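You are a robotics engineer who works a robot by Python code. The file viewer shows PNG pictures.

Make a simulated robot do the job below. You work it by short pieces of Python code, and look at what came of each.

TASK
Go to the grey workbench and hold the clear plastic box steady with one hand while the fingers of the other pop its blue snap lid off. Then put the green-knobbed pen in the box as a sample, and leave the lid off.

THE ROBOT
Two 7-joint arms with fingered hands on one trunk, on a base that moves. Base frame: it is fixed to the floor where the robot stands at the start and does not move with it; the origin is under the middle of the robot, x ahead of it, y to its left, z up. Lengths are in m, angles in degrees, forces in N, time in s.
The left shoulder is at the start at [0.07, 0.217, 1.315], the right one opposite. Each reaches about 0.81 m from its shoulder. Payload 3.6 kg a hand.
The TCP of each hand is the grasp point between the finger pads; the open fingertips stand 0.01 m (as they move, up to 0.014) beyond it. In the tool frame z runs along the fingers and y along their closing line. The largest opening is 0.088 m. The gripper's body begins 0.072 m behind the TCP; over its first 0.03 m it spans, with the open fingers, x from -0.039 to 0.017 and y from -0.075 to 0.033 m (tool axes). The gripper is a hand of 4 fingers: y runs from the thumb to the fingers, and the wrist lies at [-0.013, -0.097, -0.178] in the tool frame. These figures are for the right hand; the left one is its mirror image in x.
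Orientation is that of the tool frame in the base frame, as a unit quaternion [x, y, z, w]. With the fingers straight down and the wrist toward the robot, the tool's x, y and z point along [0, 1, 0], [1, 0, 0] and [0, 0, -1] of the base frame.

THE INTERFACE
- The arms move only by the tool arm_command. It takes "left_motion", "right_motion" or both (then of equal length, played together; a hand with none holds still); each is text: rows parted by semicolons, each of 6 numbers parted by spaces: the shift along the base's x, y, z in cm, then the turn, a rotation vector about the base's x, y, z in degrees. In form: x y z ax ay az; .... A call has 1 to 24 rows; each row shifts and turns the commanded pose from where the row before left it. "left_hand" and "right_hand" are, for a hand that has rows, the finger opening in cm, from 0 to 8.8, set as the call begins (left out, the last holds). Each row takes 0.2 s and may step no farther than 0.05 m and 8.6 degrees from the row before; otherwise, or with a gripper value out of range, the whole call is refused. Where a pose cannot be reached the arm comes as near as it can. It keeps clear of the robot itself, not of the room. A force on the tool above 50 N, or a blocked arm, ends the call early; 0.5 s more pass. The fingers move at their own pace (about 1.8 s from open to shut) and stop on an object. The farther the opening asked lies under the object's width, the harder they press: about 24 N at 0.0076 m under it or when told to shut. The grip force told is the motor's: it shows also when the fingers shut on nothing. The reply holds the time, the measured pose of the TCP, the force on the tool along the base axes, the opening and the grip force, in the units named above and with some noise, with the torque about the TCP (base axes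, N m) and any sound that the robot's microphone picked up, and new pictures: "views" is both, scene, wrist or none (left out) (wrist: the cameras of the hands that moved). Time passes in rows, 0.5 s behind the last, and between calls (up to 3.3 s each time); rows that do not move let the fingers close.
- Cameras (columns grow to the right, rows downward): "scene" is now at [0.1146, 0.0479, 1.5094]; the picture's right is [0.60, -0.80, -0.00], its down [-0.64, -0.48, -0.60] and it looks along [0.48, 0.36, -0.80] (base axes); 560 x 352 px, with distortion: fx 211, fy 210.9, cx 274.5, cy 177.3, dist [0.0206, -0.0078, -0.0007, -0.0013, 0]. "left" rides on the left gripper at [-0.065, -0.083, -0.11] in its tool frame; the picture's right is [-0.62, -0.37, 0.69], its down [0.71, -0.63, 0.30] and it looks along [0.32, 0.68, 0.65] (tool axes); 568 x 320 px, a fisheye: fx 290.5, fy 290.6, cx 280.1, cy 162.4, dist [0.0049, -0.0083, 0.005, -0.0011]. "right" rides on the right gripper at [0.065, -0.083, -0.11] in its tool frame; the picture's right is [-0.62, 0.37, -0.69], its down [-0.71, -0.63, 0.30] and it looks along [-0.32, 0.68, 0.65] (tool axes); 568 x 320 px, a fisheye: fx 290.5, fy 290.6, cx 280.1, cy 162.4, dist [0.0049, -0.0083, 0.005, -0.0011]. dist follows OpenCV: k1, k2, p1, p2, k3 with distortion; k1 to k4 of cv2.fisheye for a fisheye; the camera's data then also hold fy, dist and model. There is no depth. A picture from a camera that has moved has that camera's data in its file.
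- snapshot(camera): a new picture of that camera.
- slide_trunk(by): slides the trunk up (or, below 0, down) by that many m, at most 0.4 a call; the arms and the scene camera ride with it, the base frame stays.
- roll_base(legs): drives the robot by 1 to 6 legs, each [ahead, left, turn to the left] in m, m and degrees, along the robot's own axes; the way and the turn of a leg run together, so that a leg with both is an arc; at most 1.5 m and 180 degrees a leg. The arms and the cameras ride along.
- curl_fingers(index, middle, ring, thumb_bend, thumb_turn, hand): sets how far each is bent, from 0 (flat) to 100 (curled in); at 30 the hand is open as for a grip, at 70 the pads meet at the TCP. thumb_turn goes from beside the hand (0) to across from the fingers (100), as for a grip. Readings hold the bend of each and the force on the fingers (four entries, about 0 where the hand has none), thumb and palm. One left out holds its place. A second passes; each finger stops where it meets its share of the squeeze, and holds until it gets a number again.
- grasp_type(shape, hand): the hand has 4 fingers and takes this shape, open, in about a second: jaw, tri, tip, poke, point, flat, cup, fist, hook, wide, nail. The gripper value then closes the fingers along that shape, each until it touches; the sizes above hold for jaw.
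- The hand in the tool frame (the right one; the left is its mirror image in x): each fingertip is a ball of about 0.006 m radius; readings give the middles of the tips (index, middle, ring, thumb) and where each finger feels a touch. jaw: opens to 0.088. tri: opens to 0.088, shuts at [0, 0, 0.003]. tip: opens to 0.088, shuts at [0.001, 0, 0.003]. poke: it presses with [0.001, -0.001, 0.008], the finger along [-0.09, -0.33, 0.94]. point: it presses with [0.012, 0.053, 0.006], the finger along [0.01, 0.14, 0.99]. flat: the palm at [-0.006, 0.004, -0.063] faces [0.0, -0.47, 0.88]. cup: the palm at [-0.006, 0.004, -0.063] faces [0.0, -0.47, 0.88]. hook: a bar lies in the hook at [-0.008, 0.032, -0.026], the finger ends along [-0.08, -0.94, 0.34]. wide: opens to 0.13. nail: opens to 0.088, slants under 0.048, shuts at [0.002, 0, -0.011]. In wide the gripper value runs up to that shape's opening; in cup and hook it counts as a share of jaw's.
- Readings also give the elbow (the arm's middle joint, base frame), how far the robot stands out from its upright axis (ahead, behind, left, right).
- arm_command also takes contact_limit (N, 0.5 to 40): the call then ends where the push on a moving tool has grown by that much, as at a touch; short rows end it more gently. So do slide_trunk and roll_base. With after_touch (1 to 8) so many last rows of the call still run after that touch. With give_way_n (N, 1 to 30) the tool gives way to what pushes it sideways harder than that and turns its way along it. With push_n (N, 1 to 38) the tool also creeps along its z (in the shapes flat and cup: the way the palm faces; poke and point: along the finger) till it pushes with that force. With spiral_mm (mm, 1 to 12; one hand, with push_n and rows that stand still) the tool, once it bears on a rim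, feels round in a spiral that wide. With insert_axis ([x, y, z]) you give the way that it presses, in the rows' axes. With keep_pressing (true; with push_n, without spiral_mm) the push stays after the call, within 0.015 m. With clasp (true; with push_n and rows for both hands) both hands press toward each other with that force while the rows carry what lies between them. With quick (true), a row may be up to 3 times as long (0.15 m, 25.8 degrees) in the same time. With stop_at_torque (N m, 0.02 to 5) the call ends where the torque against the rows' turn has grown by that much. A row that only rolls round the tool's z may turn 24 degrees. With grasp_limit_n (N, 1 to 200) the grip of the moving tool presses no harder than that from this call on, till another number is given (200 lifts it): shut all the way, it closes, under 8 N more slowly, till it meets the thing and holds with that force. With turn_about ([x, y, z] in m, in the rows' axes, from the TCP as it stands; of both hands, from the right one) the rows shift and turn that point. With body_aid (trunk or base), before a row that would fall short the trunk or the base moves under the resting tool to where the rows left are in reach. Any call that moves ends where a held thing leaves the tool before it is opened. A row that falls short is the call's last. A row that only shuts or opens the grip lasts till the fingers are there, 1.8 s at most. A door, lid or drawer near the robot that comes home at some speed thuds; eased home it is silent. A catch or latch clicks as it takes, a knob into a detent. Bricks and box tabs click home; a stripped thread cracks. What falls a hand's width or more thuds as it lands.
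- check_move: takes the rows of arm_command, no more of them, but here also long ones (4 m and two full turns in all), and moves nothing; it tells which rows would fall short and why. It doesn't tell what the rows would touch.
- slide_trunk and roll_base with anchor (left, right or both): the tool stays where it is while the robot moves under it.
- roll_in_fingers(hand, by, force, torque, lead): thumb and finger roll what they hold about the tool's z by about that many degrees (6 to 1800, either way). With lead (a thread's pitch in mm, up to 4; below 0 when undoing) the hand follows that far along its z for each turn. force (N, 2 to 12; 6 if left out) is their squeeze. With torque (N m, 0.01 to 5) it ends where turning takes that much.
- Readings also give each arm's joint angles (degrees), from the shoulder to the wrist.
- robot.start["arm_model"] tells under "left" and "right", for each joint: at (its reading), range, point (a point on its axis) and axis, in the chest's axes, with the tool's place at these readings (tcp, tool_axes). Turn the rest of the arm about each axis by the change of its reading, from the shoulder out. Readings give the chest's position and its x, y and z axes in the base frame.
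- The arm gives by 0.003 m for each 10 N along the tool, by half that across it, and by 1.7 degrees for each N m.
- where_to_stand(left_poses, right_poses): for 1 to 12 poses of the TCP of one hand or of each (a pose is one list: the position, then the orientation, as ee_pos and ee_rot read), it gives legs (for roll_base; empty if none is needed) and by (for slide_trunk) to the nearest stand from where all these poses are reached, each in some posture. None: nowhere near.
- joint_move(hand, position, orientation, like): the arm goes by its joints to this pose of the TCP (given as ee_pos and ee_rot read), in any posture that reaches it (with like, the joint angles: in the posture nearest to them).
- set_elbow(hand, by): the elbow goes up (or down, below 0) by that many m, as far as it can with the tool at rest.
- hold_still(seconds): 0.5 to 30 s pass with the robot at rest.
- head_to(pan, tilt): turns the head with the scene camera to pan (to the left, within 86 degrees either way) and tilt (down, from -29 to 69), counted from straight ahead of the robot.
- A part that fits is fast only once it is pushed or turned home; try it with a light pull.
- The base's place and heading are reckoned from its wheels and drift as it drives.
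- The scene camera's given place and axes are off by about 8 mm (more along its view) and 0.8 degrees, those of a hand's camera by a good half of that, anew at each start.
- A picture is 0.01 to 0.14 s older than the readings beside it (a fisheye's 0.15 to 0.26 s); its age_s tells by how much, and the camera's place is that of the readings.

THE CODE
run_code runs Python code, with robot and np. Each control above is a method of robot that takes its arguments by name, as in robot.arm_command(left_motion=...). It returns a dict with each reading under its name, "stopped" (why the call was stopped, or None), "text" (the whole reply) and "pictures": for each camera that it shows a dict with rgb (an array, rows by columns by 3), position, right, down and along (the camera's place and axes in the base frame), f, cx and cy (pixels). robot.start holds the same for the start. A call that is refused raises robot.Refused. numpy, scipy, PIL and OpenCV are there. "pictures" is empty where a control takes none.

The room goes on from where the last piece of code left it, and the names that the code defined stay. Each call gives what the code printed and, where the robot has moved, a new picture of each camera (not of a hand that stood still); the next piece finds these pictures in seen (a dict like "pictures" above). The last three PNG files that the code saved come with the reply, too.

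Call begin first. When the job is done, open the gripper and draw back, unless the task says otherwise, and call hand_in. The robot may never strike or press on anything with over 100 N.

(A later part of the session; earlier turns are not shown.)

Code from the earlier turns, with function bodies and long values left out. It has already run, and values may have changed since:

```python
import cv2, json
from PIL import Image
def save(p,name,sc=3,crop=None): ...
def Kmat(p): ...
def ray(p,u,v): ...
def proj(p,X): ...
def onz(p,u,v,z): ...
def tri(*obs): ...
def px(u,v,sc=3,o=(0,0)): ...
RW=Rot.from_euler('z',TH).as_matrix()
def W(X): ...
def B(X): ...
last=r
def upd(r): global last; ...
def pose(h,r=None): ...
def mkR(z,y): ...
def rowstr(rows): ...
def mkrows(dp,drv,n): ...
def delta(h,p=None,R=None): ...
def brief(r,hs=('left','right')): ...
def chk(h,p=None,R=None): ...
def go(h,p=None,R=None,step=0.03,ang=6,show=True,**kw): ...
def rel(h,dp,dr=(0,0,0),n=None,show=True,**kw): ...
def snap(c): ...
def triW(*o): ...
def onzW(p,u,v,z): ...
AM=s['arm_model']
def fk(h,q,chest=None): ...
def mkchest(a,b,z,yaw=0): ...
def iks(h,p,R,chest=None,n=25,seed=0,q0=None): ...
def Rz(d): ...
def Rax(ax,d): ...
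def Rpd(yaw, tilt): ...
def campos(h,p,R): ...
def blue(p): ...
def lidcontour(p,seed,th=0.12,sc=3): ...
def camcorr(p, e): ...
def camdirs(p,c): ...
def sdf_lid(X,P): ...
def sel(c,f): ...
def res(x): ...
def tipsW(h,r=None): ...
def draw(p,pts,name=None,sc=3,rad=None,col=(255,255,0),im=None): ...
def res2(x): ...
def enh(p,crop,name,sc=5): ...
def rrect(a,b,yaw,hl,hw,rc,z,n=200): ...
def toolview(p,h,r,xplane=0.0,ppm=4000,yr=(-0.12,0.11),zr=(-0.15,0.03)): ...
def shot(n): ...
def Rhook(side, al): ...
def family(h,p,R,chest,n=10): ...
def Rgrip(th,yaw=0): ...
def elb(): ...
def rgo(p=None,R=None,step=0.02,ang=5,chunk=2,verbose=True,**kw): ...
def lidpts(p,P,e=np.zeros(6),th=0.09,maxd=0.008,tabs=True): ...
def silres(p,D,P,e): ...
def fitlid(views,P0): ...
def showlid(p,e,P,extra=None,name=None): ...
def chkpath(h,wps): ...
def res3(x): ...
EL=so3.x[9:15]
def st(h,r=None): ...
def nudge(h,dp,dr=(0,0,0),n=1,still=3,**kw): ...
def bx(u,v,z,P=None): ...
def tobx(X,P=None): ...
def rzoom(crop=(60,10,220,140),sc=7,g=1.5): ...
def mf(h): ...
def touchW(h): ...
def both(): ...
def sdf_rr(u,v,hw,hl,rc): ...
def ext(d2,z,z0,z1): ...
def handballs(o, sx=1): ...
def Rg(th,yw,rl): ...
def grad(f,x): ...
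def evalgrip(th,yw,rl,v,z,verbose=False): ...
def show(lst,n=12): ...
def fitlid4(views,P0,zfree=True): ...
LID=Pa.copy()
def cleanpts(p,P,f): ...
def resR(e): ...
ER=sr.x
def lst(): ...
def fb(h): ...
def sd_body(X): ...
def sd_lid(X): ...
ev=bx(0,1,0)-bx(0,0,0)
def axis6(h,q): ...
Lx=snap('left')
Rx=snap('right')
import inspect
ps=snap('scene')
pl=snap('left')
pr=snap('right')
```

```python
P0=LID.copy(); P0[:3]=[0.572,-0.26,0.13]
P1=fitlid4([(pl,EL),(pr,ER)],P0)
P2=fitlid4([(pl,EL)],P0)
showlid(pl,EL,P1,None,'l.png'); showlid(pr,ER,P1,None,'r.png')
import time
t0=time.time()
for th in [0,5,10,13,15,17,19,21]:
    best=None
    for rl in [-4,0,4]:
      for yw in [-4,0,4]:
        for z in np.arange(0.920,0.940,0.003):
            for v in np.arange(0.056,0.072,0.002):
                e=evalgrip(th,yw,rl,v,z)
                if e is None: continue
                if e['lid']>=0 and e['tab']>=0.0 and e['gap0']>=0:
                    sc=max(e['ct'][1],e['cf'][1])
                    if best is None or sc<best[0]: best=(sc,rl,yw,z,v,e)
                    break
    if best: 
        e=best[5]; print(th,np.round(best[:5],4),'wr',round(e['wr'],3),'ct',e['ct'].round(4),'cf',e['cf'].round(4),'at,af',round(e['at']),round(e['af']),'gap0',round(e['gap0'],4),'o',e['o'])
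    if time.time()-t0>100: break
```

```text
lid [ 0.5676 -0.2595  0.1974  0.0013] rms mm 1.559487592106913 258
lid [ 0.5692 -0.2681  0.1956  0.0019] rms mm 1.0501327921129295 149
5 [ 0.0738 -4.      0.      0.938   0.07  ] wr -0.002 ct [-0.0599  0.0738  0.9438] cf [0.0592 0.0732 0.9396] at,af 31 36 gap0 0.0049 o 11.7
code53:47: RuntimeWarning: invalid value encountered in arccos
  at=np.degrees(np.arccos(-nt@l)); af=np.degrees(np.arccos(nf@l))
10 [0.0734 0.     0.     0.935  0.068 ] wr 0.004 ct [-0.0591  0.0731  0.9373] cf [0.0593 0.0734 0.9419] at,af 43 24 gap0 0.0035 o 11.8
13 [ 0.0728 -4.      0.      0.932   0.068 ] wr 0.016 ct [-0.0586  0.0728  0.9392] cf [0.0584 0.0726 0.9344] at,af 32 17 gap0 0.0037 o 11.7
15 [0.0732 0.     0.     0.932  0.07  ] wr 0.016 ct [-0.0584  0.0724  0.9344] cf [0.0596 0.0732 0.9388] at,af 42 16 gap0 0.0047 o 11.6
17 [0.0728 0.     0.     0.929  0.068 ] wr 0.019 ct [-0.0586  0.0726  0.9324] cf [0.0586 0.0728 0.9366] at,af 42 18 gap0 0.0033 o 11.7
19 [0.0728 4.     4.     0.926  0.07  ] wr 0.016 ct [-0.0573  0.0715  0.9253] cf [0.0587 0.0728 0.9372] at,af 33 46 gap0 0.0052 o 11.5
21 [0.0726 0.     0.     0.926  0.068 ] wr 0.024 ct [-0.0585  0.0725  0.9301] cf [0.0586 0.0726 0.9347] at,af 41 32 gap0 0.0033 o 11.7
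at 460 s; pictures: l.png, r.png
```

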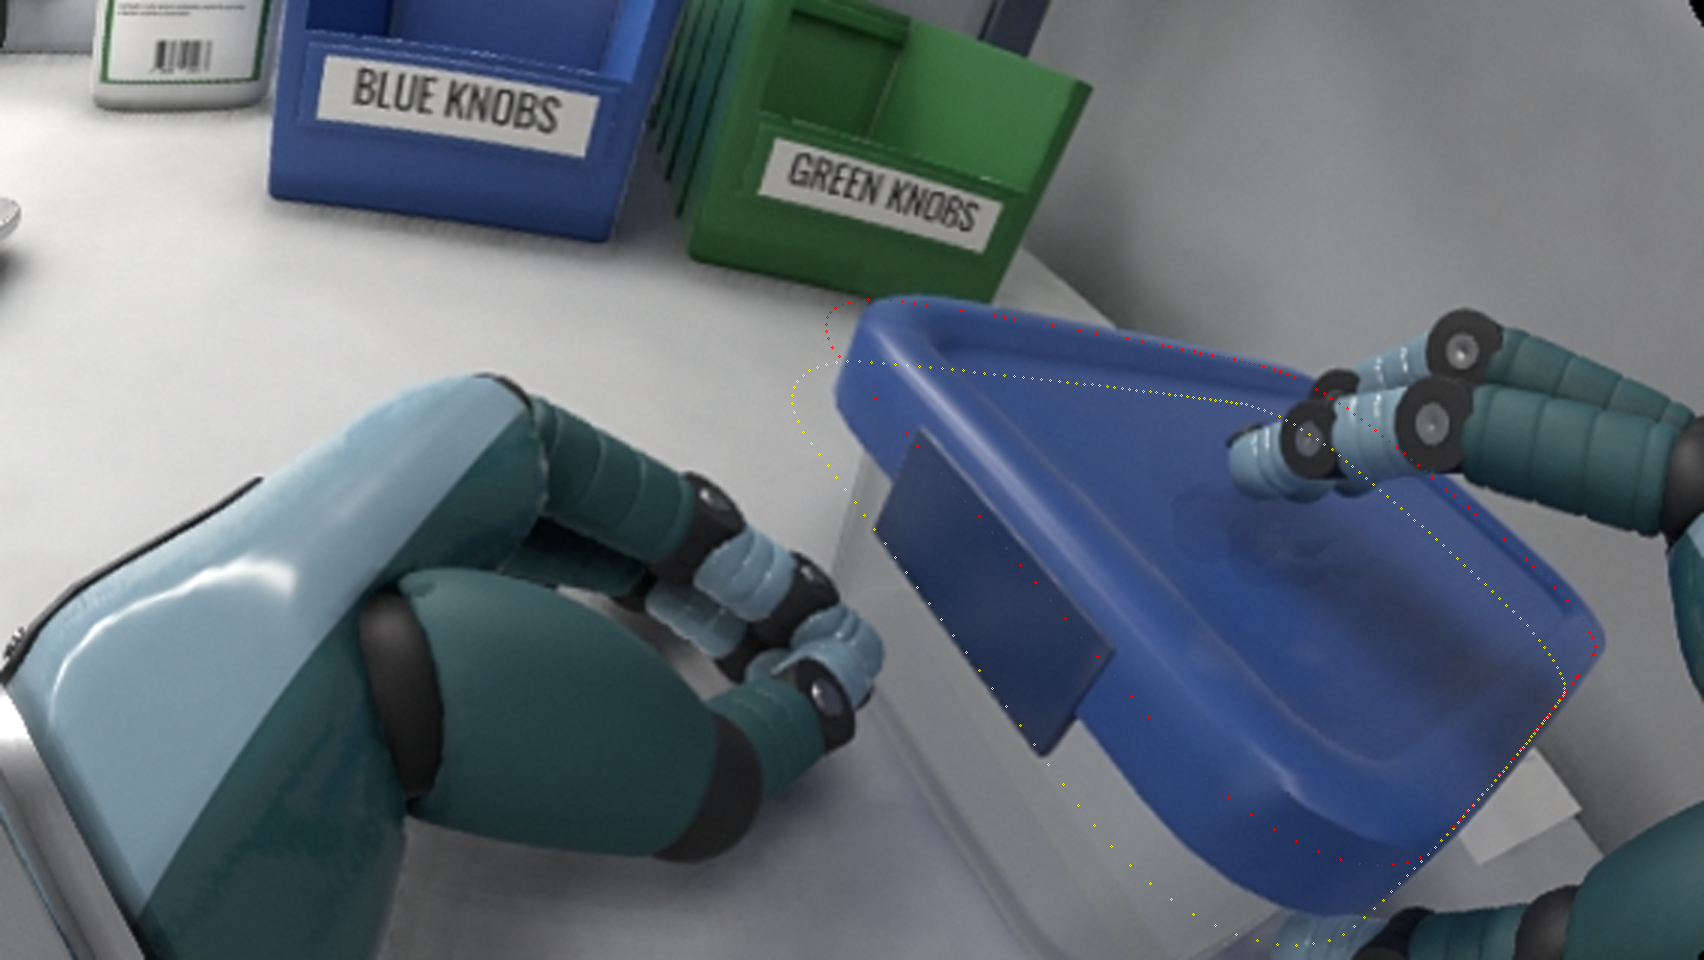

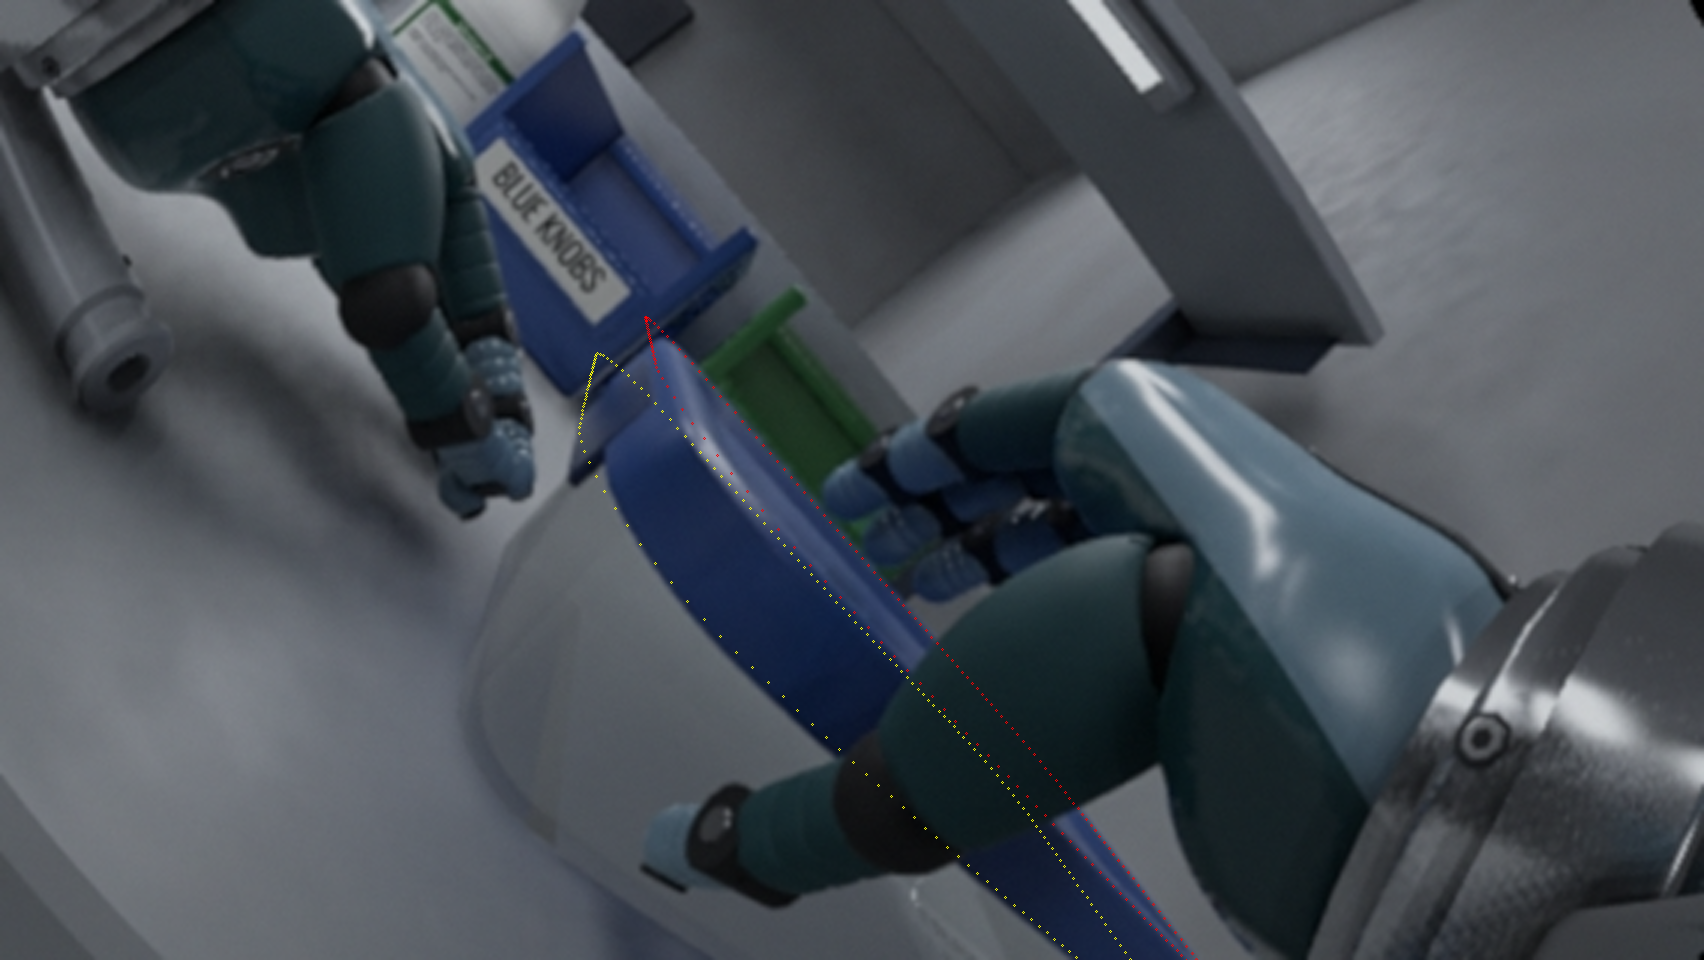

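```python
LID[:3]=[0.569,-0.266,0.19]
yaw=np.degrees(LID[2]); eu=np.array([np.cos(LID[2]),np.sin(LID[2]),0]); ev=np.array([-np.sin(LID[2]),np.cos(LID[2]),0])
r=rel('left',[0,0.004,0.012],n=2)
r=rel('left',[0,0.02,0.03],n=3)
r=rel('right',-0.015*eu+[0,0,0.005],n=2)
r=rel('right',-0.01*eu+[0,0,0.03],n=3)
```

```text
left p [ 0.5554 -0.1517  0.9367] z [ 0.13 -0.93 -0.35] y [0.99 0.13 0.04] F [ 0.7  0.6 -0.1] open 0.0004 grip 24.0 ff [0.0, 0.0, 0.1, 0.1, 0.1, 0.0]
    q [31.4, 17.8, -60.7, 80.5, -30.2, -23.9, 145.8] elb [0.291 0.288 1.041] bend [71.0, 71.0, 55.0, 71.0, 100.0]
   > left joints allow a turn about the tool's z of: [10.0, -160.0]
   > stops so far: 1
left p [ 0.5538 -0.1339  0.9672] z [ 0.13 -0.93 -0.35] y [0.99 0.13 0.04] F [-0.1  0.3 -0.1] open 0.0004 grip 24.4 ff [0.0, 0.0, 0.0, 0.0, 0.0, 0.0]
    q [33.4, 24.1, -62.0, 89.1, -22.1, -27.5, 142.0] elb [0.299 0.315 1.056] bend [71.0, 71.0, 71.0, 72.0, 100.0]
   > left joints allow a turn about the tool's z of: [20.0, -150.0]
   > stops so far: 1
right p [ 0.5063 -0.2224  0.9582] z [ 0.67  0.09 -0.73] y [0.73 0.1  0.68] F [0.7 0.2 1.2] open 0.0705 grip 0.0 ff [0.0, 0.1, 0.1, 0.1, 0.0, 0.0]
    q [-3.0, 26.7, -12.7, 106.5, 39.3, -17.1, -14.6] elb [-0.004 -0.265  1.018] bend [38.0, 38.0, 38.0, 38.0, 98.0]
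   > right joints allow a turn about the tool's z of: [20.0, -20.0]
   > stops so far: 1
right p [ 0.497  -0.2265  0.9884] z [ 0.67  0.09 -0.73] y [0.73 0.1  0.68] F [0.3 0.5 0.3] open 0.0705 grip 0.0 ff [0.0, 0.0, 0.1, 0.0, 0.0, 0.0]
    q [-4.7, 26.7, -9.3, 112.6, 37.9, -22.3, -12.3] elb [-0.014 -0.27   1.014] bend [38.0, 38.0, 38.0, 38.0, 98.0]
   > right joints allow a turn about the tool's z of: [20.0, -20.0]
   > stops so far: 1
at 465 s; pictures: scene, right, left
```

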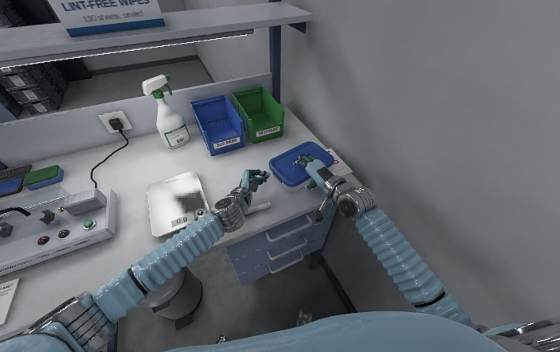

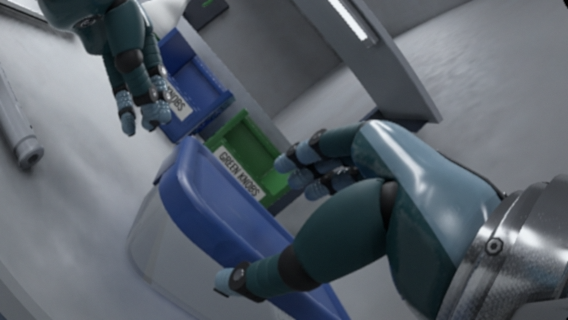

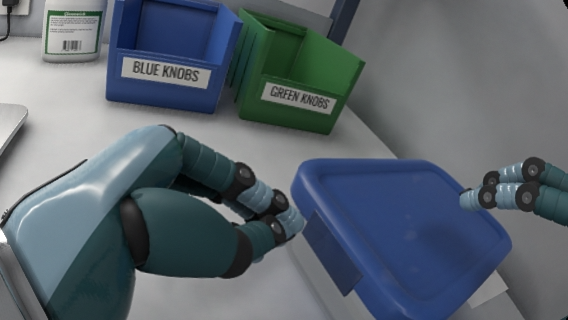

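```python
pl=snap('left'); pr=snap('right'); ps=snap('scene')
P1=fitlid4([(pl,EL)],LID); P2=fitlid4([(pl,EL),(pr,ER)],P1)
showlid(pl,EL,P1,None,'l.png')
save(ps,'s.png',5,crop=(200,60,400,240))
print(np.array(AM['right']['range']).T); print(np.array(AM['left']['range']).T)
def best(h,p,R,ch,n=6,elim=None):
    f=family(h,p,R,ch,n)
    if elim is not None: f=[x for x in f if x[2][1]>elim]
    return f[0] if f else None
t0=time.time()
for ch in [(0,0.08,1.265,-15),(0.03,0.08,1.265,-25),(0.03,0.04,1.265,-25),(0.05,0.06,1.265,-35),(0.05,0.02,1.265,-35),(0.03,0.04,1.22,-25)]:
    c=mkchest(*ch); print('chest',ch)
    for yr in [0,-15]:
        b=best('right',[0.52,-0.285,0.955],Rpd(yr,65),c,8,-0.35); print('   R',yr,b)
    for hd in [-90,-70,-55]:
        R=Rpd(hd,4); p=np.array([0.515,-0.29,0.909])-R@[0.009,0.09,-0.018]
        b=best('left',p,R,c,5); print('   L',hd,b)
    if time.time()-t0>100: break
```

```text
lid [ 0.5706 -0.2669  0.1954  0.0004] rms mm 0.50043703055535 113
lid [ 0.5704 -0.2668  0.2007 -0.0017] rms mm 1.1654266265929922 218
[[ -66.  -23. -147.    2. -164. -115. -172.]
 [ 170.  147.  147.  144.  164.  115.  172.]]
[[ -66.  -23. -147.    2. -164. -115. -172.]
 [ 170.  147.  147.  144.  164.  115.  172.]]
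chest (0, 0.08, 1.265, -15)
   R 0 (np.float64(55.0), array([  4.,  39., -28.,  89.,  52.,  27., -14.]), array([ 0.01 , -0.316,  1.042]), array([ 0.318, -0.298,  0.942]))
   R -15 (np.float64(51.0), array([  6.,  37., -35.,  93.,  86.,  39., -51.]), array([ 0.018, -0.309,  1.037]), array([ 0.322, -0.245,  0.942]))
   L -90 (np.float64(20.0), array([  77.,   -3., -113.,   45.,  -51.,   31.,  132.]), array([0.368, 0.161, 1.19 ]), array([ 0.519, -0.092,  1.055]))
   L -70 (np.float64(26.0), array([ 56.,   3., -80.,  64.,  51., -42.,   8.]), array([0.347, 0.198, 1.115]), array([ 0.451, -0.103,  1.055]))
   L -55 (np.float64(24.0), array([ 60.,   1., -89.,  68.,  35., -46.,  43.]), array([0.349, 0.185, 1.126]), array([ 0.405, -0.126,  1.055]))
chest (0.03, 0.08, 1.265, -25)
   R 0 (np.float64(45.0), array([  4.,  22., -21.,  87.,   2.,  20.,  20.]), array([ 0.004, -0.25 ,  1.006]), array([ 0.318, -0.298,  0.942]))
   R -15 (np.float64(50.0), array([  7.,  27., -35.,  90.,  73.,  30., -48.]), array([ 0.007, -0.27 ,  1.015]), array([ 0.322, -0.245,  0.942]))
   L -90 (np.float64(15.0), array([  85.,   15., -121.,   72.,  -67.,   18.,  157.]), array([0.451, 0.175, 1.225]), array([ 0.519, -0.092,  1.055]))
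   L -70 (np.float64(43.0), array([ 58.,  20., -85.,  84.,  42., -43.,  29.]), array([0.423, 0.212, 1.124]), array([ 0.451, -0.103,  1.055]))
   L -55 (np.float64(39.0), array([ 56.,  16., -85.,  85.,  25., -54.,  53.]), array([0.411, 0.193, 1.112]), array([ 0.405, -0.126,  1.055]))
chest (0.03, 0.04, 1.265, -25)
   R 0 (np.float64(4.0), array([  -2.,  -19.,   12.,   90.,   97.,  -40., -114.]), array([ 0.056, -0.116,  1.001]), array([ 0.318, -0.298,  0.942]))
   R -15 (np.float64(46.0), array([  6.,  23., -37.,  92.,  76.,  31., -55.]), array([ 0.007, -0.292,  1.007]), array([ 0.322, -0.245,  0.942]))
   L -90 (np.float64(8.0), array([ 69.,  28., -97.,  81., -96.,  31., 164.]), array([0.447, 0.202, 1.169]), array([ 0.519, -0.092,  1.055]))
   L -70 (np.float64(27.0), array([  74.,   27., -106.,   92., -137.,   34., -134.]), array([0.452, 0.194, 1.185]), array([ 0.451, -0.103,  1.055]))
   L -55 (np.float64(47.0), array([ 56.,  24., -87.,  95.,  25., -54.,  56.]), array([0.421, 0.192, 1.117]), array([ 0.405, -0.126,  1.055]))
chest (0.05, 0.06, 1.265, -35)
   R 0 (np.float64(4.0), array([   2.,  -19.,    6.,   84.,   96.,  -42., -113.]), array([ 0.062, -0.108,  1.003]), array([ 0.318, -0.298,  0.942]))
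   R -15 (np.float64(44.0), array([ 32.,  31., -73.,  87., -85., -46., 128.]), array([ 0.032, -0.336,  1.056]), array([ 0.322, -0.245,  0.942]))
   L -90 (np.float64(5.0), array([ 100.,   25., -142.,   92., -126.,    3., -131.]), array([0.502, 0.132, 1.288]), array([ 0.519, -0.092,  1.055]))
   L -70 (np.float64(43.0), array([ 59.,  39., -90., 101.,  33., -43.,  46.]), array([0.483, 0.207, 1.145]), array([ 0.451, -0.103,  1.055]))
   L -55 (np.float64(4.0), array([  53.,   33.,  -86.,  102., -160.,   59., -116.]), array([0.469, 0.185, 1.119]), array([ 0.405, -0.126,  1.055]))
chest (0.05, 0.02, 1.265, -35)
   R 0 (np.float64(50.0), array([ 21.,  27., -56.,  87.,  60.,  26., -27.]), array([ 0.01 , -0.346,  1.03 ]), array([ 0.318, -0.298,  0.942]))
   R -15 (np.float64(49.0), array([ 25.,  26., -67.,  89., -88., -44., 122.]), array([ 0.027, -0.346,  1.033]), array([ 0.322, -0.245,  0.942]))
   L -90 (np.float64(3.0), array([  85.,   44., -120.,   99., -109.,   17., -169.]), array([0.508, 0.179, 1.233]), array([ 0.519, -0.092,  1.055]))
   L -70 (np.float64(15.0), array([  52.,   47.,  -84.,  108., -149.,   44., -137.]), array([0.475, 0.209, 1.138]), array([ 0.451, -0.103,  1.055]))
   L -55 (np.float64(4.0), array([  62.,   40.,  -98.,  110., -160.,   56., -107.]), array([0.488, 0.171, 1.155]), array([ 0.405, -0.126,  1.055]))
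chest (0.03, 0.04, 1.22, -25)
   R 0 (np.float64(45.0), array([  8.,  32., -34.,  99.,  61.,  17., -31.]), array([-0.002, -0.332,  0.982]), array([ 0.318, -0.298,  0.942]))
   R -15 (np.float64(43.0), array([  3.,  22., -32., 101.,  86.,  26., -69.]), array([ 0.   , -0.285,  0.959]), array([ 0.322, -0.245,  0.942]))
   L -90 (np.float64(12.0), array([ 101.,   19., -135.,   87.,  -47.,   11.,  148.]), array([0.457, 0.157, 1.253]), array([ 0.519, -0.092,  1.055]))
   L -70 (np.float64(28.0), array([  91.,   25., -119.,   98.,   48.,  -30.,   57.]), array([0.462, 0.181, 1.21 ]), array([ 0.451, -0.103,  1.055]))
   L -55 (np.float64(44.0), array([ 62.,  26., -88., 100.,  30., -58.,  57.]), array([0.436, 0.193, 1.099]), array([ 0.405, -0.126,  1.055]))
at 465 s; pictures: l.png, s.png
```

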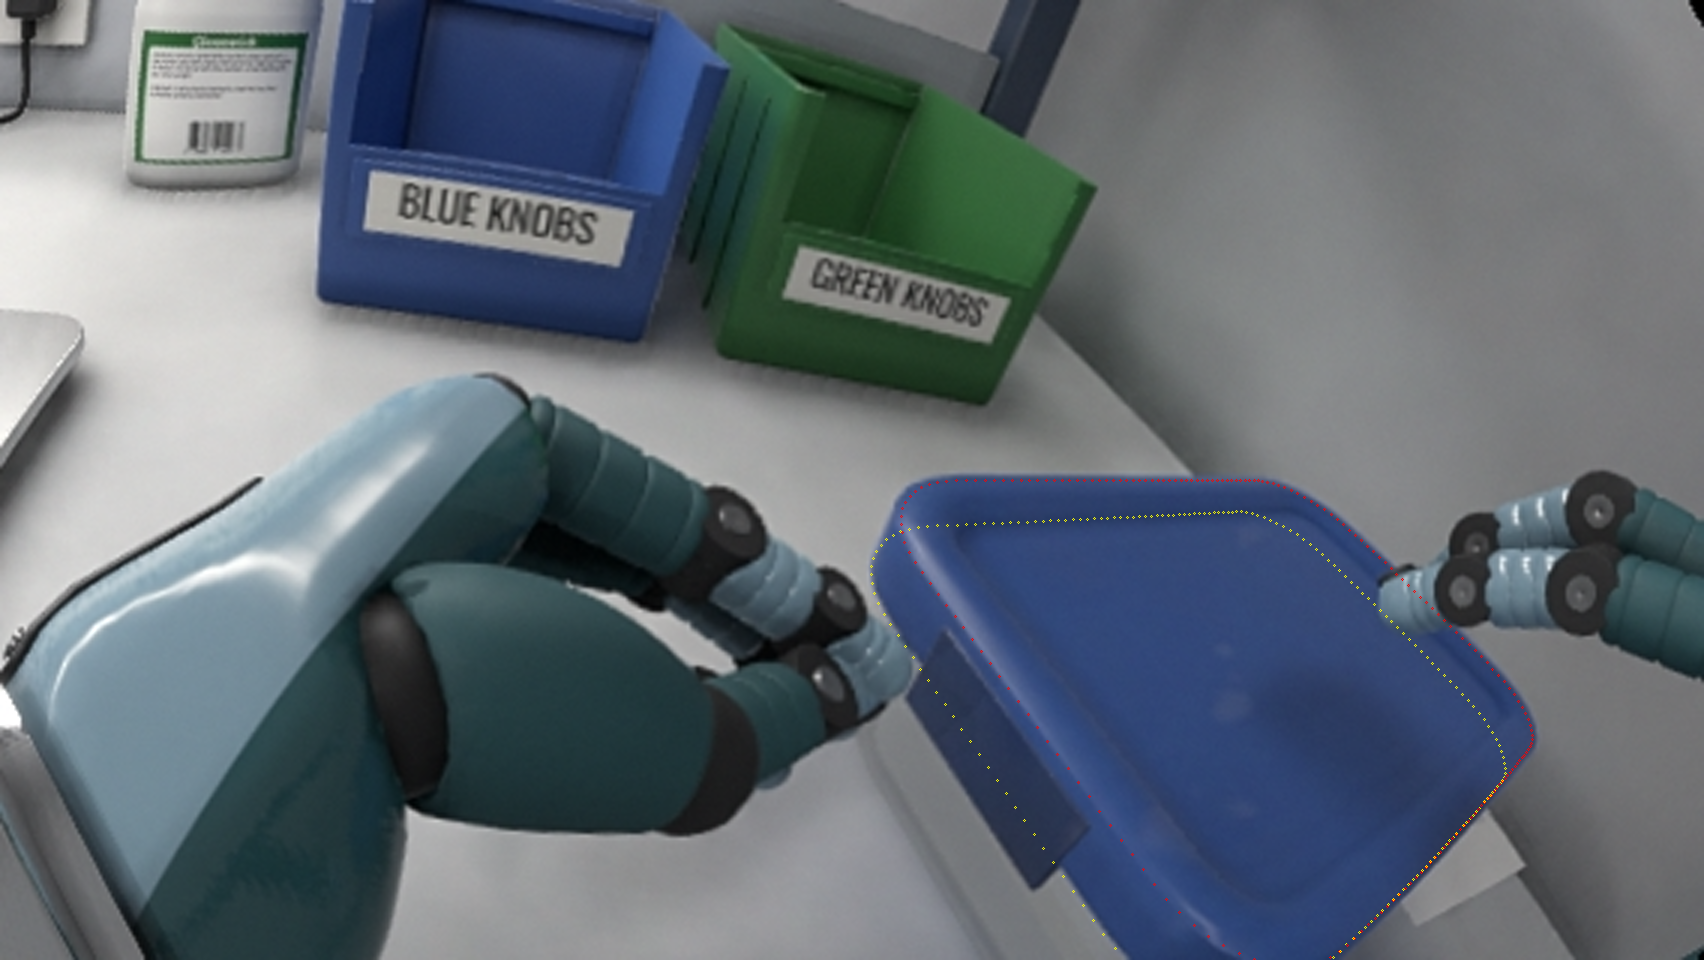

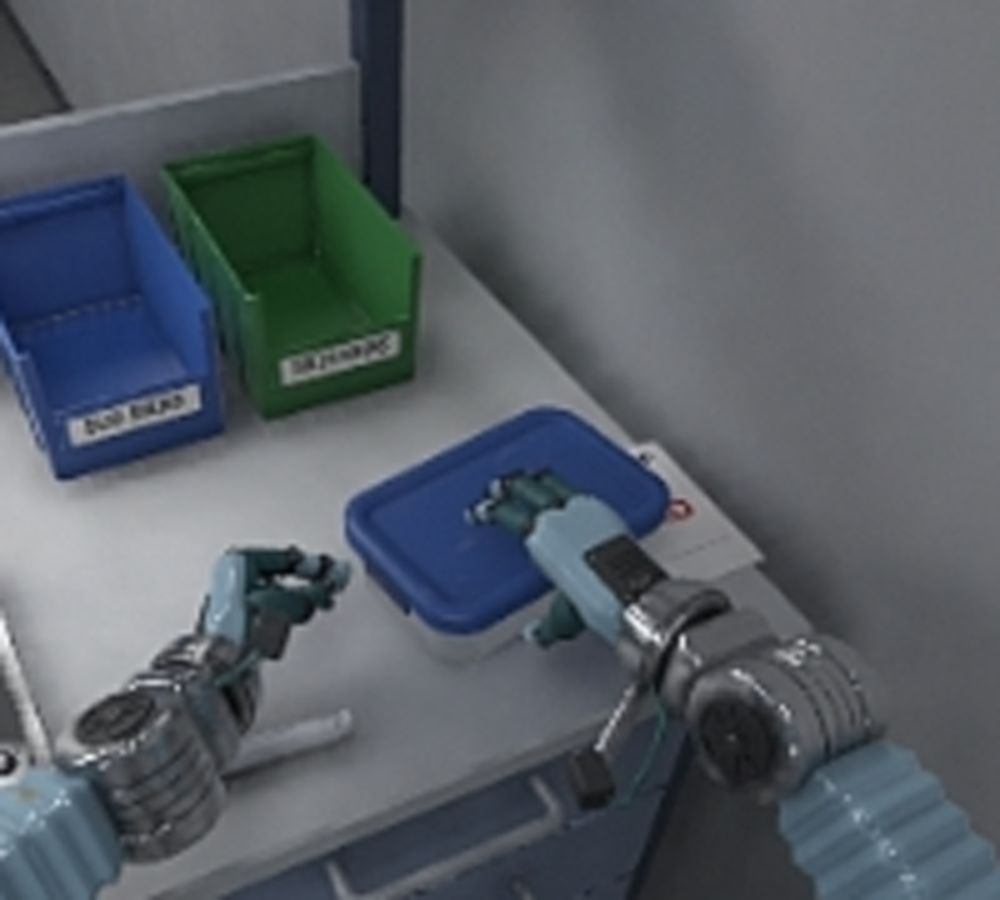

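```python
LID[:3]=[0.5706,-0.2669,0.1954]
yaw=np.degrees(LID[2]); eu=np.array([np.cos(LID[2]),np.sin(LID[2]),0]); ev=np.array([-np.sin(LID[2]),np.cos(LID[2]),0])
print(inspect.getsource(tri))
cl=camcorr(pl,EL)
print('A',triW((cl,*px(1525,868)),(ps,*px(762,557,5,(200,60)))))
for nm,(u,v) in dict(A=(1525,868),B=(1422,925),e1=(1040,315),e2=(1190,472),e3=(1520,872),e4=(1570,955)).items(): print('left',nm,onzW(cl,*px(u,v),0.9))
for nm,(u,v) in dict(A=(762,557),T=(655,443),B=(700,585),e1=(410,210),e2=(630,440),e3=(815,625)).items(): print('scene',nm,onzW(ps,*px(u,v,5,(200,60)),0.9))
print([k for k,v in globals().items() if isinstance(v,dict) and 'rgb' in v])
save(ps,'s.png',12,crop=(300,125,380,200))
save(pl,'l.png',8,crop=(420,220,568,320))
```

```text
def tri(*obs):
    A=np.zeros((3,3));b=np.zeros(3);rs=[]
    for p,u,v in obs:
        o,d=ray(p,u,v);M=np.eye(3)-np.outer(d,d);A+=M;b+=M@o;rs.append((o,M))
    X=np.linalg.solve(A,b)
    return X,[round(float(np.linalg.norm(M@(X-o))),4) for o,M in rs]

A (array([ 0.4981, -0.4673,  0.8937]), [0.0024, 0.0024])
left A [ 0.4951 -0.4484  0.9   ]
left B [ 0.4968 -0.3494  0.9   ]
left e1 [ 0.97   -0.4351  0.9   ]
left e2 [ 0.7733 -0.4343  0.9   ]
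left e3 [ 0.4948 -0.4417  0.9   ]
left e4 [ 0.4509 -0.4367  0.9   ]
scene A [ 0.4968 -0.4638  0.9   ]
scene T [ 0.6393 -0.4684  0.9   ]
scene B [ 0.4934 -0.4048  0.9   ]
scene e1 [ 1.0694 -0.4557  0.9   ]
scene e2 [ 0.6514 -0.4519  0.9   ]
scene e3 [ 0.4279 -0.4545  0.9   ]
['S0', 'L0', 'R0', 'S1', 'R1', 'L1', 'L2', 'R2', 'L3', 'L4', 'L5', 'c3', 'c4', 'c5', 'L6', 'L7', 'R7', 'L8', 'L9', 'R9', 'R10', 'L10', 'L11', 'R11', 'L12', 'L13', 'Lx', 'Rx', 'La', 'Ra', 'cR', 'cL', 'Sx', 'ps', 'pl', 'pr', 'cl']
at 465 s; pictures: s.png, l.png
```

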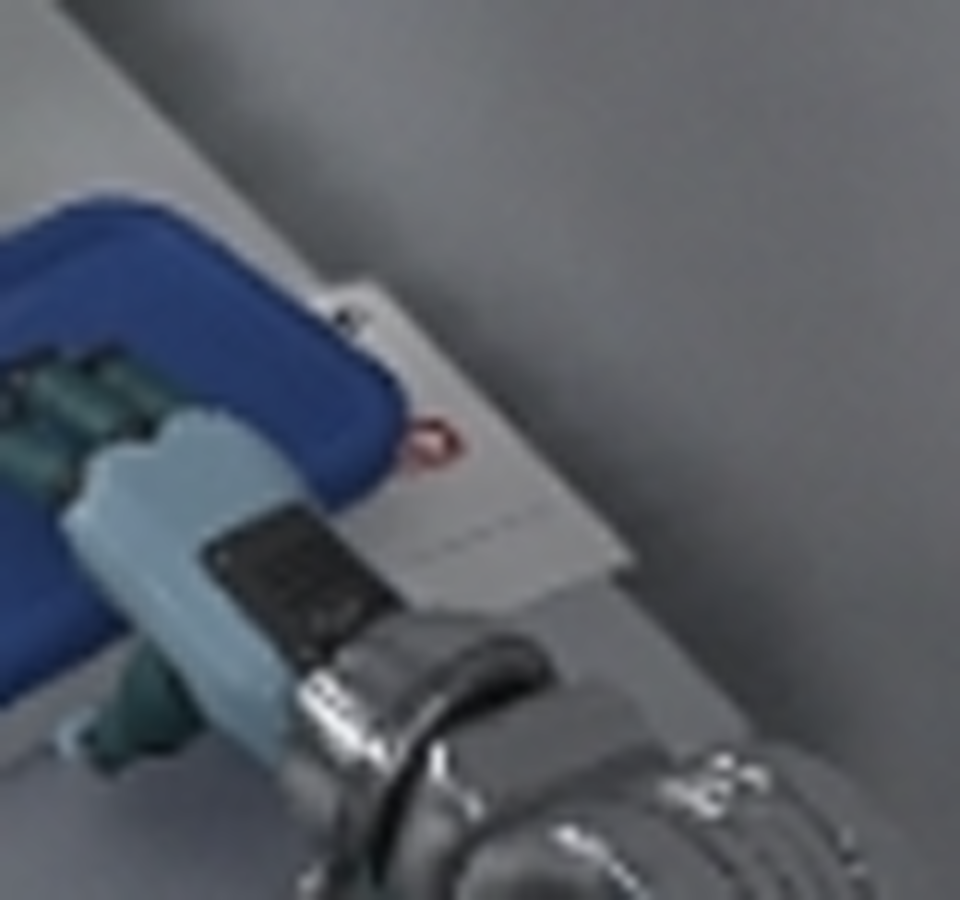

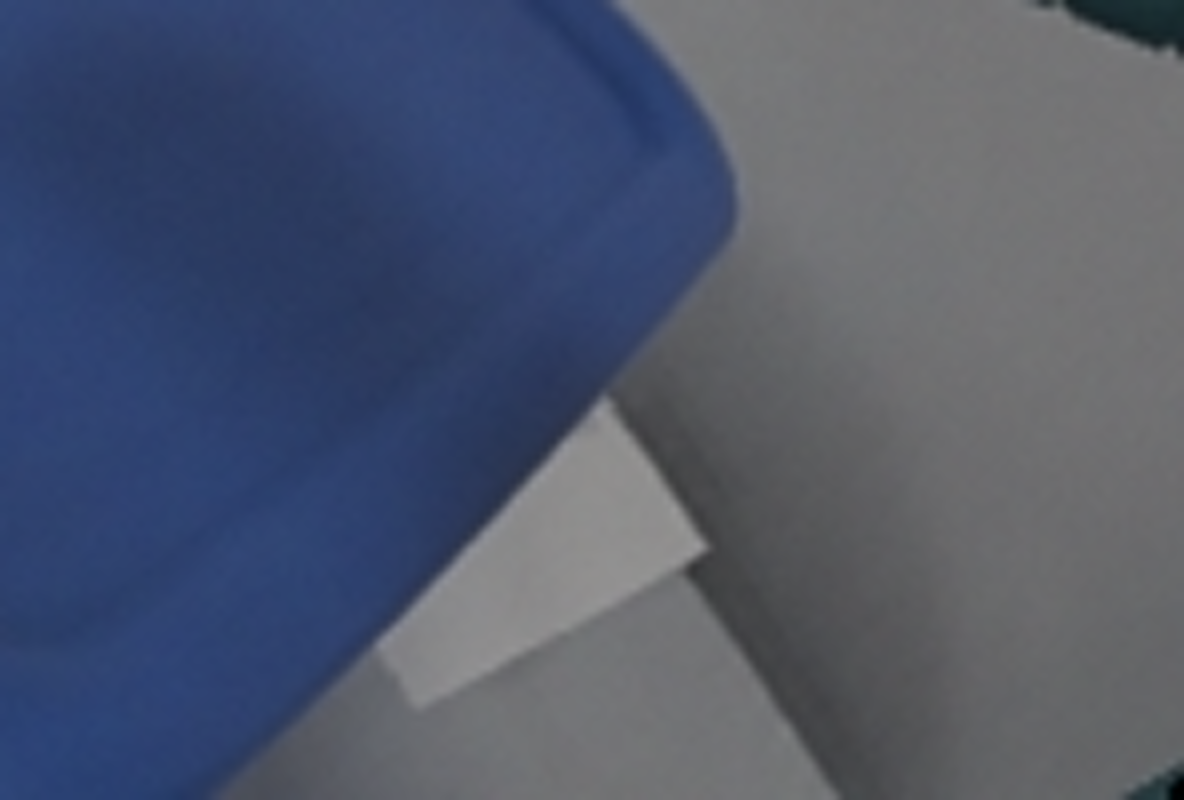

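```python
def topview(p,z=0.9,ar=(0.40,0.72),br=(-0.52,-0.18),ppm=1500):
    A=np.arange(ar[1],ar[0],-1/ppm); Bb=np.arange(br[1],br[0],-1/ppm)
    BB,AA=np.meshgrid(Bb,A); X=np.stack([AA,BB,np.full_like(AA,z)],-1).reshape(-1,3)
    uv=proj(p,X@RW.T).reshape(*AA.shape,2).astype(np.float32)
    im=cv2.remap(p['rgb'],uv[...,0],uv[...,1],cv2.INTER_CUBIC)
    im=np.ascontiguousarray(np.clip((im/255.)**0.7*255,0,255).astype(np.uint8))
    for b in np.arange(-0.5,0.3,0.05):
        u=int((br[1]-b)*ppm); cv2.line(im,(u,0),(u,8),(255,255,0),1); cv2.putText(im,'%.2f'%b,(u-15,22),0,0.4,(255,255,0))
    for a in np.arange(0.3,1.0,0.05):
        v=int((ar[1]-a)*ppm); cv2.line(im,(0,v),(8,v),(255,255,0),1); cv2.putText(im,'%.2f'%a,(10,v+4),0,0.4,(255,255,0))
    return im
names=['S0','S1','Sx','ps','L2','L3','L4','L5','L6','R1','R2','pl']
ims=[]
for n in names:
    p=globals()[n]; im=topview(camcorr(p,EL) if n[0] in 'L' or n=='pl' else p); cv2.putText(im,n,(200,460),0,1,(255,0,0),2); ims.append(im)
Image.fromarray(np.vstack([np.hstack(ims[i:i+4]) for i in range(0,12,4)])).save('t.png')
```

```text
at 465 s; pictures: none, as the robot has not moved
```

```python
import os
big=np.vstack([np.hstack(ims[i:i+4]) for i in range(0,12,4)]); print(big.shape, os.getcwd())
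Image.fromarray(np.hstack(ims[0:4])).save('t1.png');Image.fromarray(np.hstack(ims[4:8])).save('t2.png');Image.fromarray(np.hstack(ims[8:12])).save('t3.png')
```

```text
(1440, 2044, 3) /workdir/runs/start0
at 465 s; pictures: none, as the robot has not moved
```

View /workdir/runs/start0/t.png

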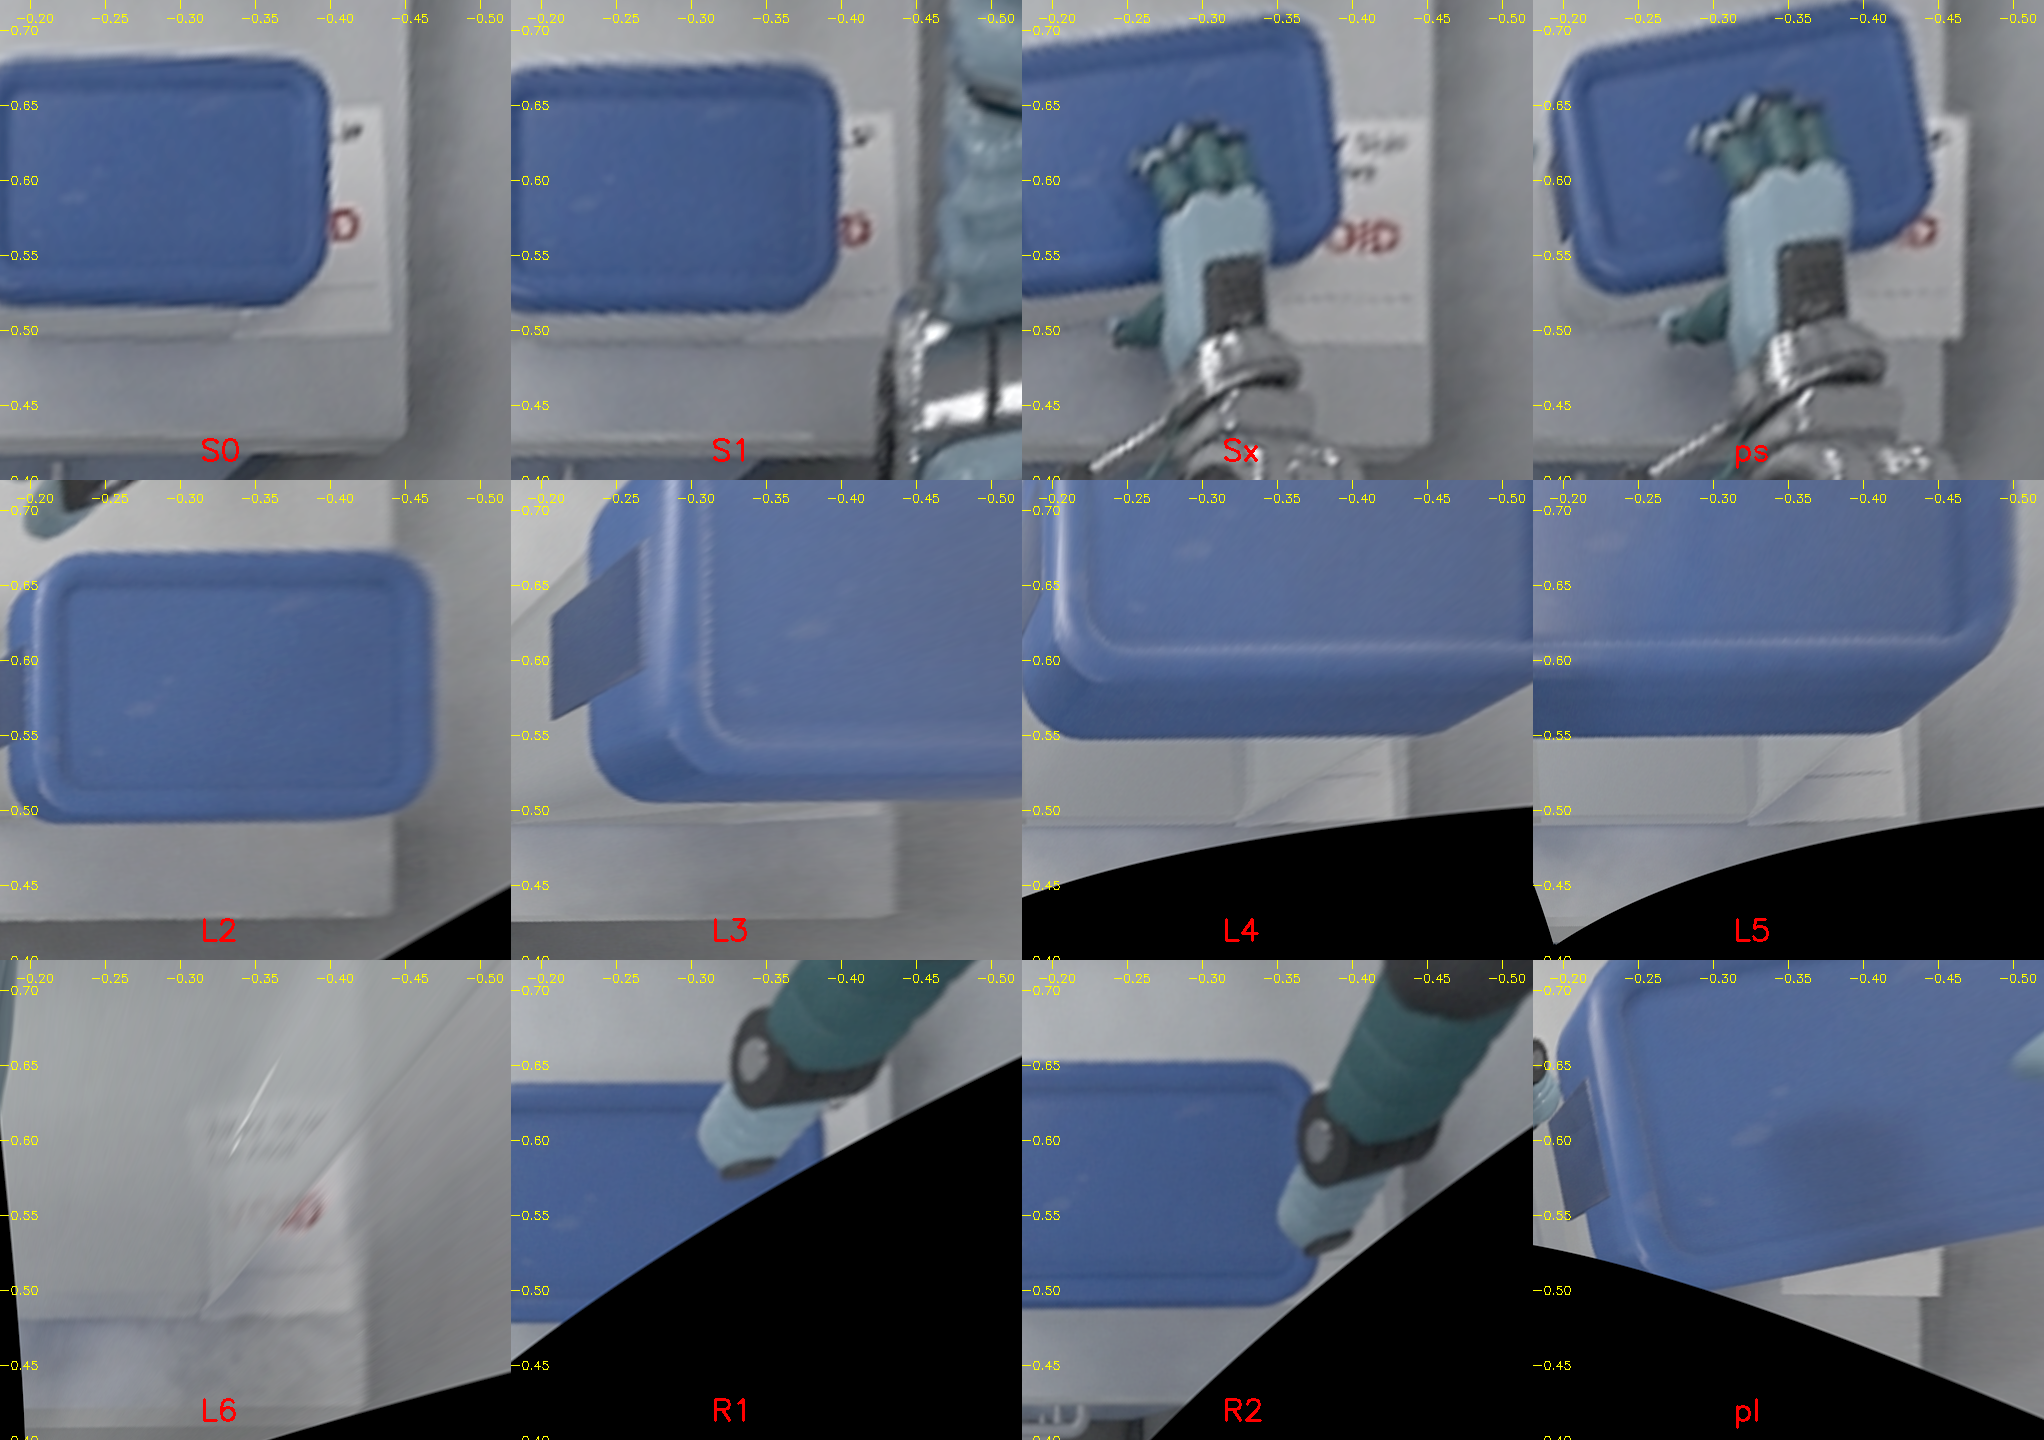

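```python
def Rhs(hd,th,rl):
    t=np.radians(th); R=mkR([np.cos(t),0,-np.sin(t)],[0,-1,0])
    return Rz(hd)@Rax([1,0,0],-rl)@R     # rl>0: fingers up, thumb down (roll about the horizontal heading axis)
print(Rhs(0,20,15).round(2))
def setbox(a,b,y):
    global yaw,eu,ev
    LID[:3]=[a,b,y]; yaw=np.degrees(y); eu=np.array([np.cos(y),np.sin(y),0]); ev=np.array([-np.sin(y),np.cos(y),0])
t0=time.time()
for ch in [(0,0.08,1.265,-15),(0.02,0.08,1.265,-22)]:
    c=mkchest(*ch); print('chest',ch)
    for by in [11,20,28]:
        P=LID.copy(); P[:3]=[0.56,-0.235,np.radians(by)]
        f=family('right',bx(-0.066,-0.035,0.935,P),Rhs(by,20,15),c,8)
        print('  yaw',by,'R',[(int(m),q.astype(int).tolist(),e[1]) for m,q,e,w in f if e[1]>-0.36][:3])
        R=Rpd(by-90-15,10); p=bx(0.066,-0.012,0.938,P)-R@[-0.012,0.09,-0.018]
        f=family('left',p,R,c,6)
        print('          L',[(int(m),q.astype(int).tolist(),e.tolist(),w.tolist()) for m,q,e,w in f][:2])
```

```text
[[ 0.34  0.    0.94]
 [ 0.24 -0.97 -0.09]
 [ 0.91  0.26 -0.33]]
chest (0, 0.08, 1.265, -15)
  yaw 11 R [(45, [-2, 28, -26, 99, 118, 42, -23], np.float64(-0.268)), (26, [-9, 3, -5, 99, 109, 21, -40], np.float64(-0.156))]
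          L []
  yaw 20 R [(44, [-5, 21, -14, 97, 118, 21, -31], np.float64(-0.241)), (41, [-6, 18, -10, 97, 119, 18, -36], np.float64(-0.225)), (4, [-3, -19, 19, 97, 58, -14, -10], np.float64(-0.072))]
          L []
  yaw 28 R [(43, [-3, 26, -13, 94, 121, 12, -30], np.float64(-0.264)), (8, [0, -15, 22, 94, 64, -24, -14], np.float64(-0.096)), (4, [2, -19, 26, 94, 64, -28, -18], np.float64(-0.081))]
          L [(29, [63, 6, -72, 38, -83, 40, 130], [0.367, 0.206, 1.145], [0.6, -0.003, 1.063]), (23, [53, 0, -42, 38, 68, -50, -52], [0.346, 0.19, 1.118], [0.6, -0.003, 1.063])]
chest (0.02, 0.08, 1.265, -22)
  yaw 11 R [(45, [0, 22, -29, 97, 115, 37, -27], np.float64(-0.242)), (5, [18, 39, -55, 97, -54, -54, 167], np.float64(-0.325))]
          L []
  yaw 20 R [(46, [1, 26, -26, 95, 118, 25, -26], np.float64(-0.26)), (14, [4, 29, -31, 95, -61, -28, 158], np.float64(-0.277)), (6, [-4, -17, 10, 95, 55, -13, -7], np.float64(-0.079))]
          L [(41, [66, 18, -83, 47, -67, 39, 124], [0.42, 0.216, 1.158], [0.632, -0.011, 1.063]), (3, [90, 8, -144, 47, -161, -30, -91], [0.431, 0.172, 1.24], [0.632, -0.01, 1.063])]
  yaw 28 R [(33, [-2, 10, -7, 92, 30, -6, 45], np.float64(-0.195)), (3, [-2, 2, 0, 92, -124, 10, -169], np.float64(-0.164)), (3, [1, -20, 19, 92, 63, -28, -19], np.float64(-0.082))]
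          L [(46, [74, 25, -101, 62, 113, -24, -36], [0.434, 0.246, 1.187], [0.6, -0.003, 1.063])]
at 465 s; pictures: none, as the robot has not moved
```

```python
r=rel('left',[-0.01,0.06,0.06],n=4)
r=upd(robot.grasp_type(shape='flat',hand='left')); print('flat tips',r['left_fingertips'],r['left_bend']); FLAT=np.array(r['left_fingertips'])
Rr=Rpd(11,40); tips=np.array(last['right_fingertips']); print(tips)
tgt=bx(-0.013,0.055,0.9715+0.012); p=tgt-Rr@tips[1]
print('p',p,'thumb',tobx(p+Rr@tips[3]),'idx',tobx(p+Rr@tips[0]))
r=rgo(p+[0,0,0.02],Rr); r=rgo(p,Rr)
print(tobx(tipsW('right')))
```

```text
left p [ 0.5449 -0.0727  1.0279] z [ 0.13 -0.93 -0.35] y [0.99 0.13 0.04] F [-0.   0.5 -0.3] open 0.0004 grip 24.1 ff [0.0, 0.0, 0.0, 0.0, 0.0, 0.1]
    q [35.8, 40.1, -61.9, 107.9, -10.1, -32.8, 139.0] elb [0.304 0.383 1.089] bend [71.0, 71.0, 71.0, 72.0, 100.0]
   > left joints allow a turn about the tool's z of: [330.0, -140.0]
   > stops so far: 1
flat tips [[-0.0099, 0.0763, -0.0163], [0.0088, 0.0859, -0.0116], [0.0279, 0.0769, -0.0152], [-0.0365, 0.0463, -0.0378]] [4.0, 3.0, 5.0, 33.0, 13.0]
[[ 0.0051  0.0404  0.0026]
 [-0.009   0.0402  0.0035]
 [-0.0235  0.0408  0.0002]
 [ 0.     -0.0411  0.0034]]
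p [ 0.513  -0.2129  0.9603] thumb [[-0.0753  0.0642  0.9313]] idx [[-0.0134  0.0691  0.9843]]
elbow b: [-0.277]
right p [ 0.5119 -0.213   0.9808] z [ 0.63  0.12 -0.77] y [0.76 0.15 0.64] F [-0.8 -0.1 -0.3] open 0.0704 grip 0.1 ff [0.0, 0.1, 0.0, 0.0, 0.1, 0.1]
    q [0.9, 28.2, -13.6, 108.6, 40.8, -25.0, -13.0] elb [ 0.008 -0.277  1.021] bend [38.0, 38.0, 38.0, 38.0, 98.0]
   > right joints allow a turn about the tool's z of: [20.0, -20.0]
   > stops so far: 1
elbow b: [-0.278]
right p [ 0.5134 -0.2122  0.9615] z [ 0.63  0.13 -0.77] y [0.75 0.15 0.64] F [ 0.1 -0.2  0.3] open 0.0704 grip 0.0 ff [0.1, 0.1, 0.1, 0.0, 0.0, 0.1]
    q [0.8, 29.0, -15.6, 105.5, 42.8, -20.6, -14.6] elb [ 0.005 -0.278  1.02 ] bend [38.0, 38.0, 38.0, 38.0, 98.0]
   > right joints allow a turn about the tool's z of: [20.0, -10.0]
   > stops so far: 1
[[-0.0128  0.0697  0.9855]
 [-0.0124  0.0556  0.9846]
 [-0.0141  0.0411  0.9875]
 [-0.0755  0.0658  0.9318]]
at 469 s; pictures: scene, right, left
```

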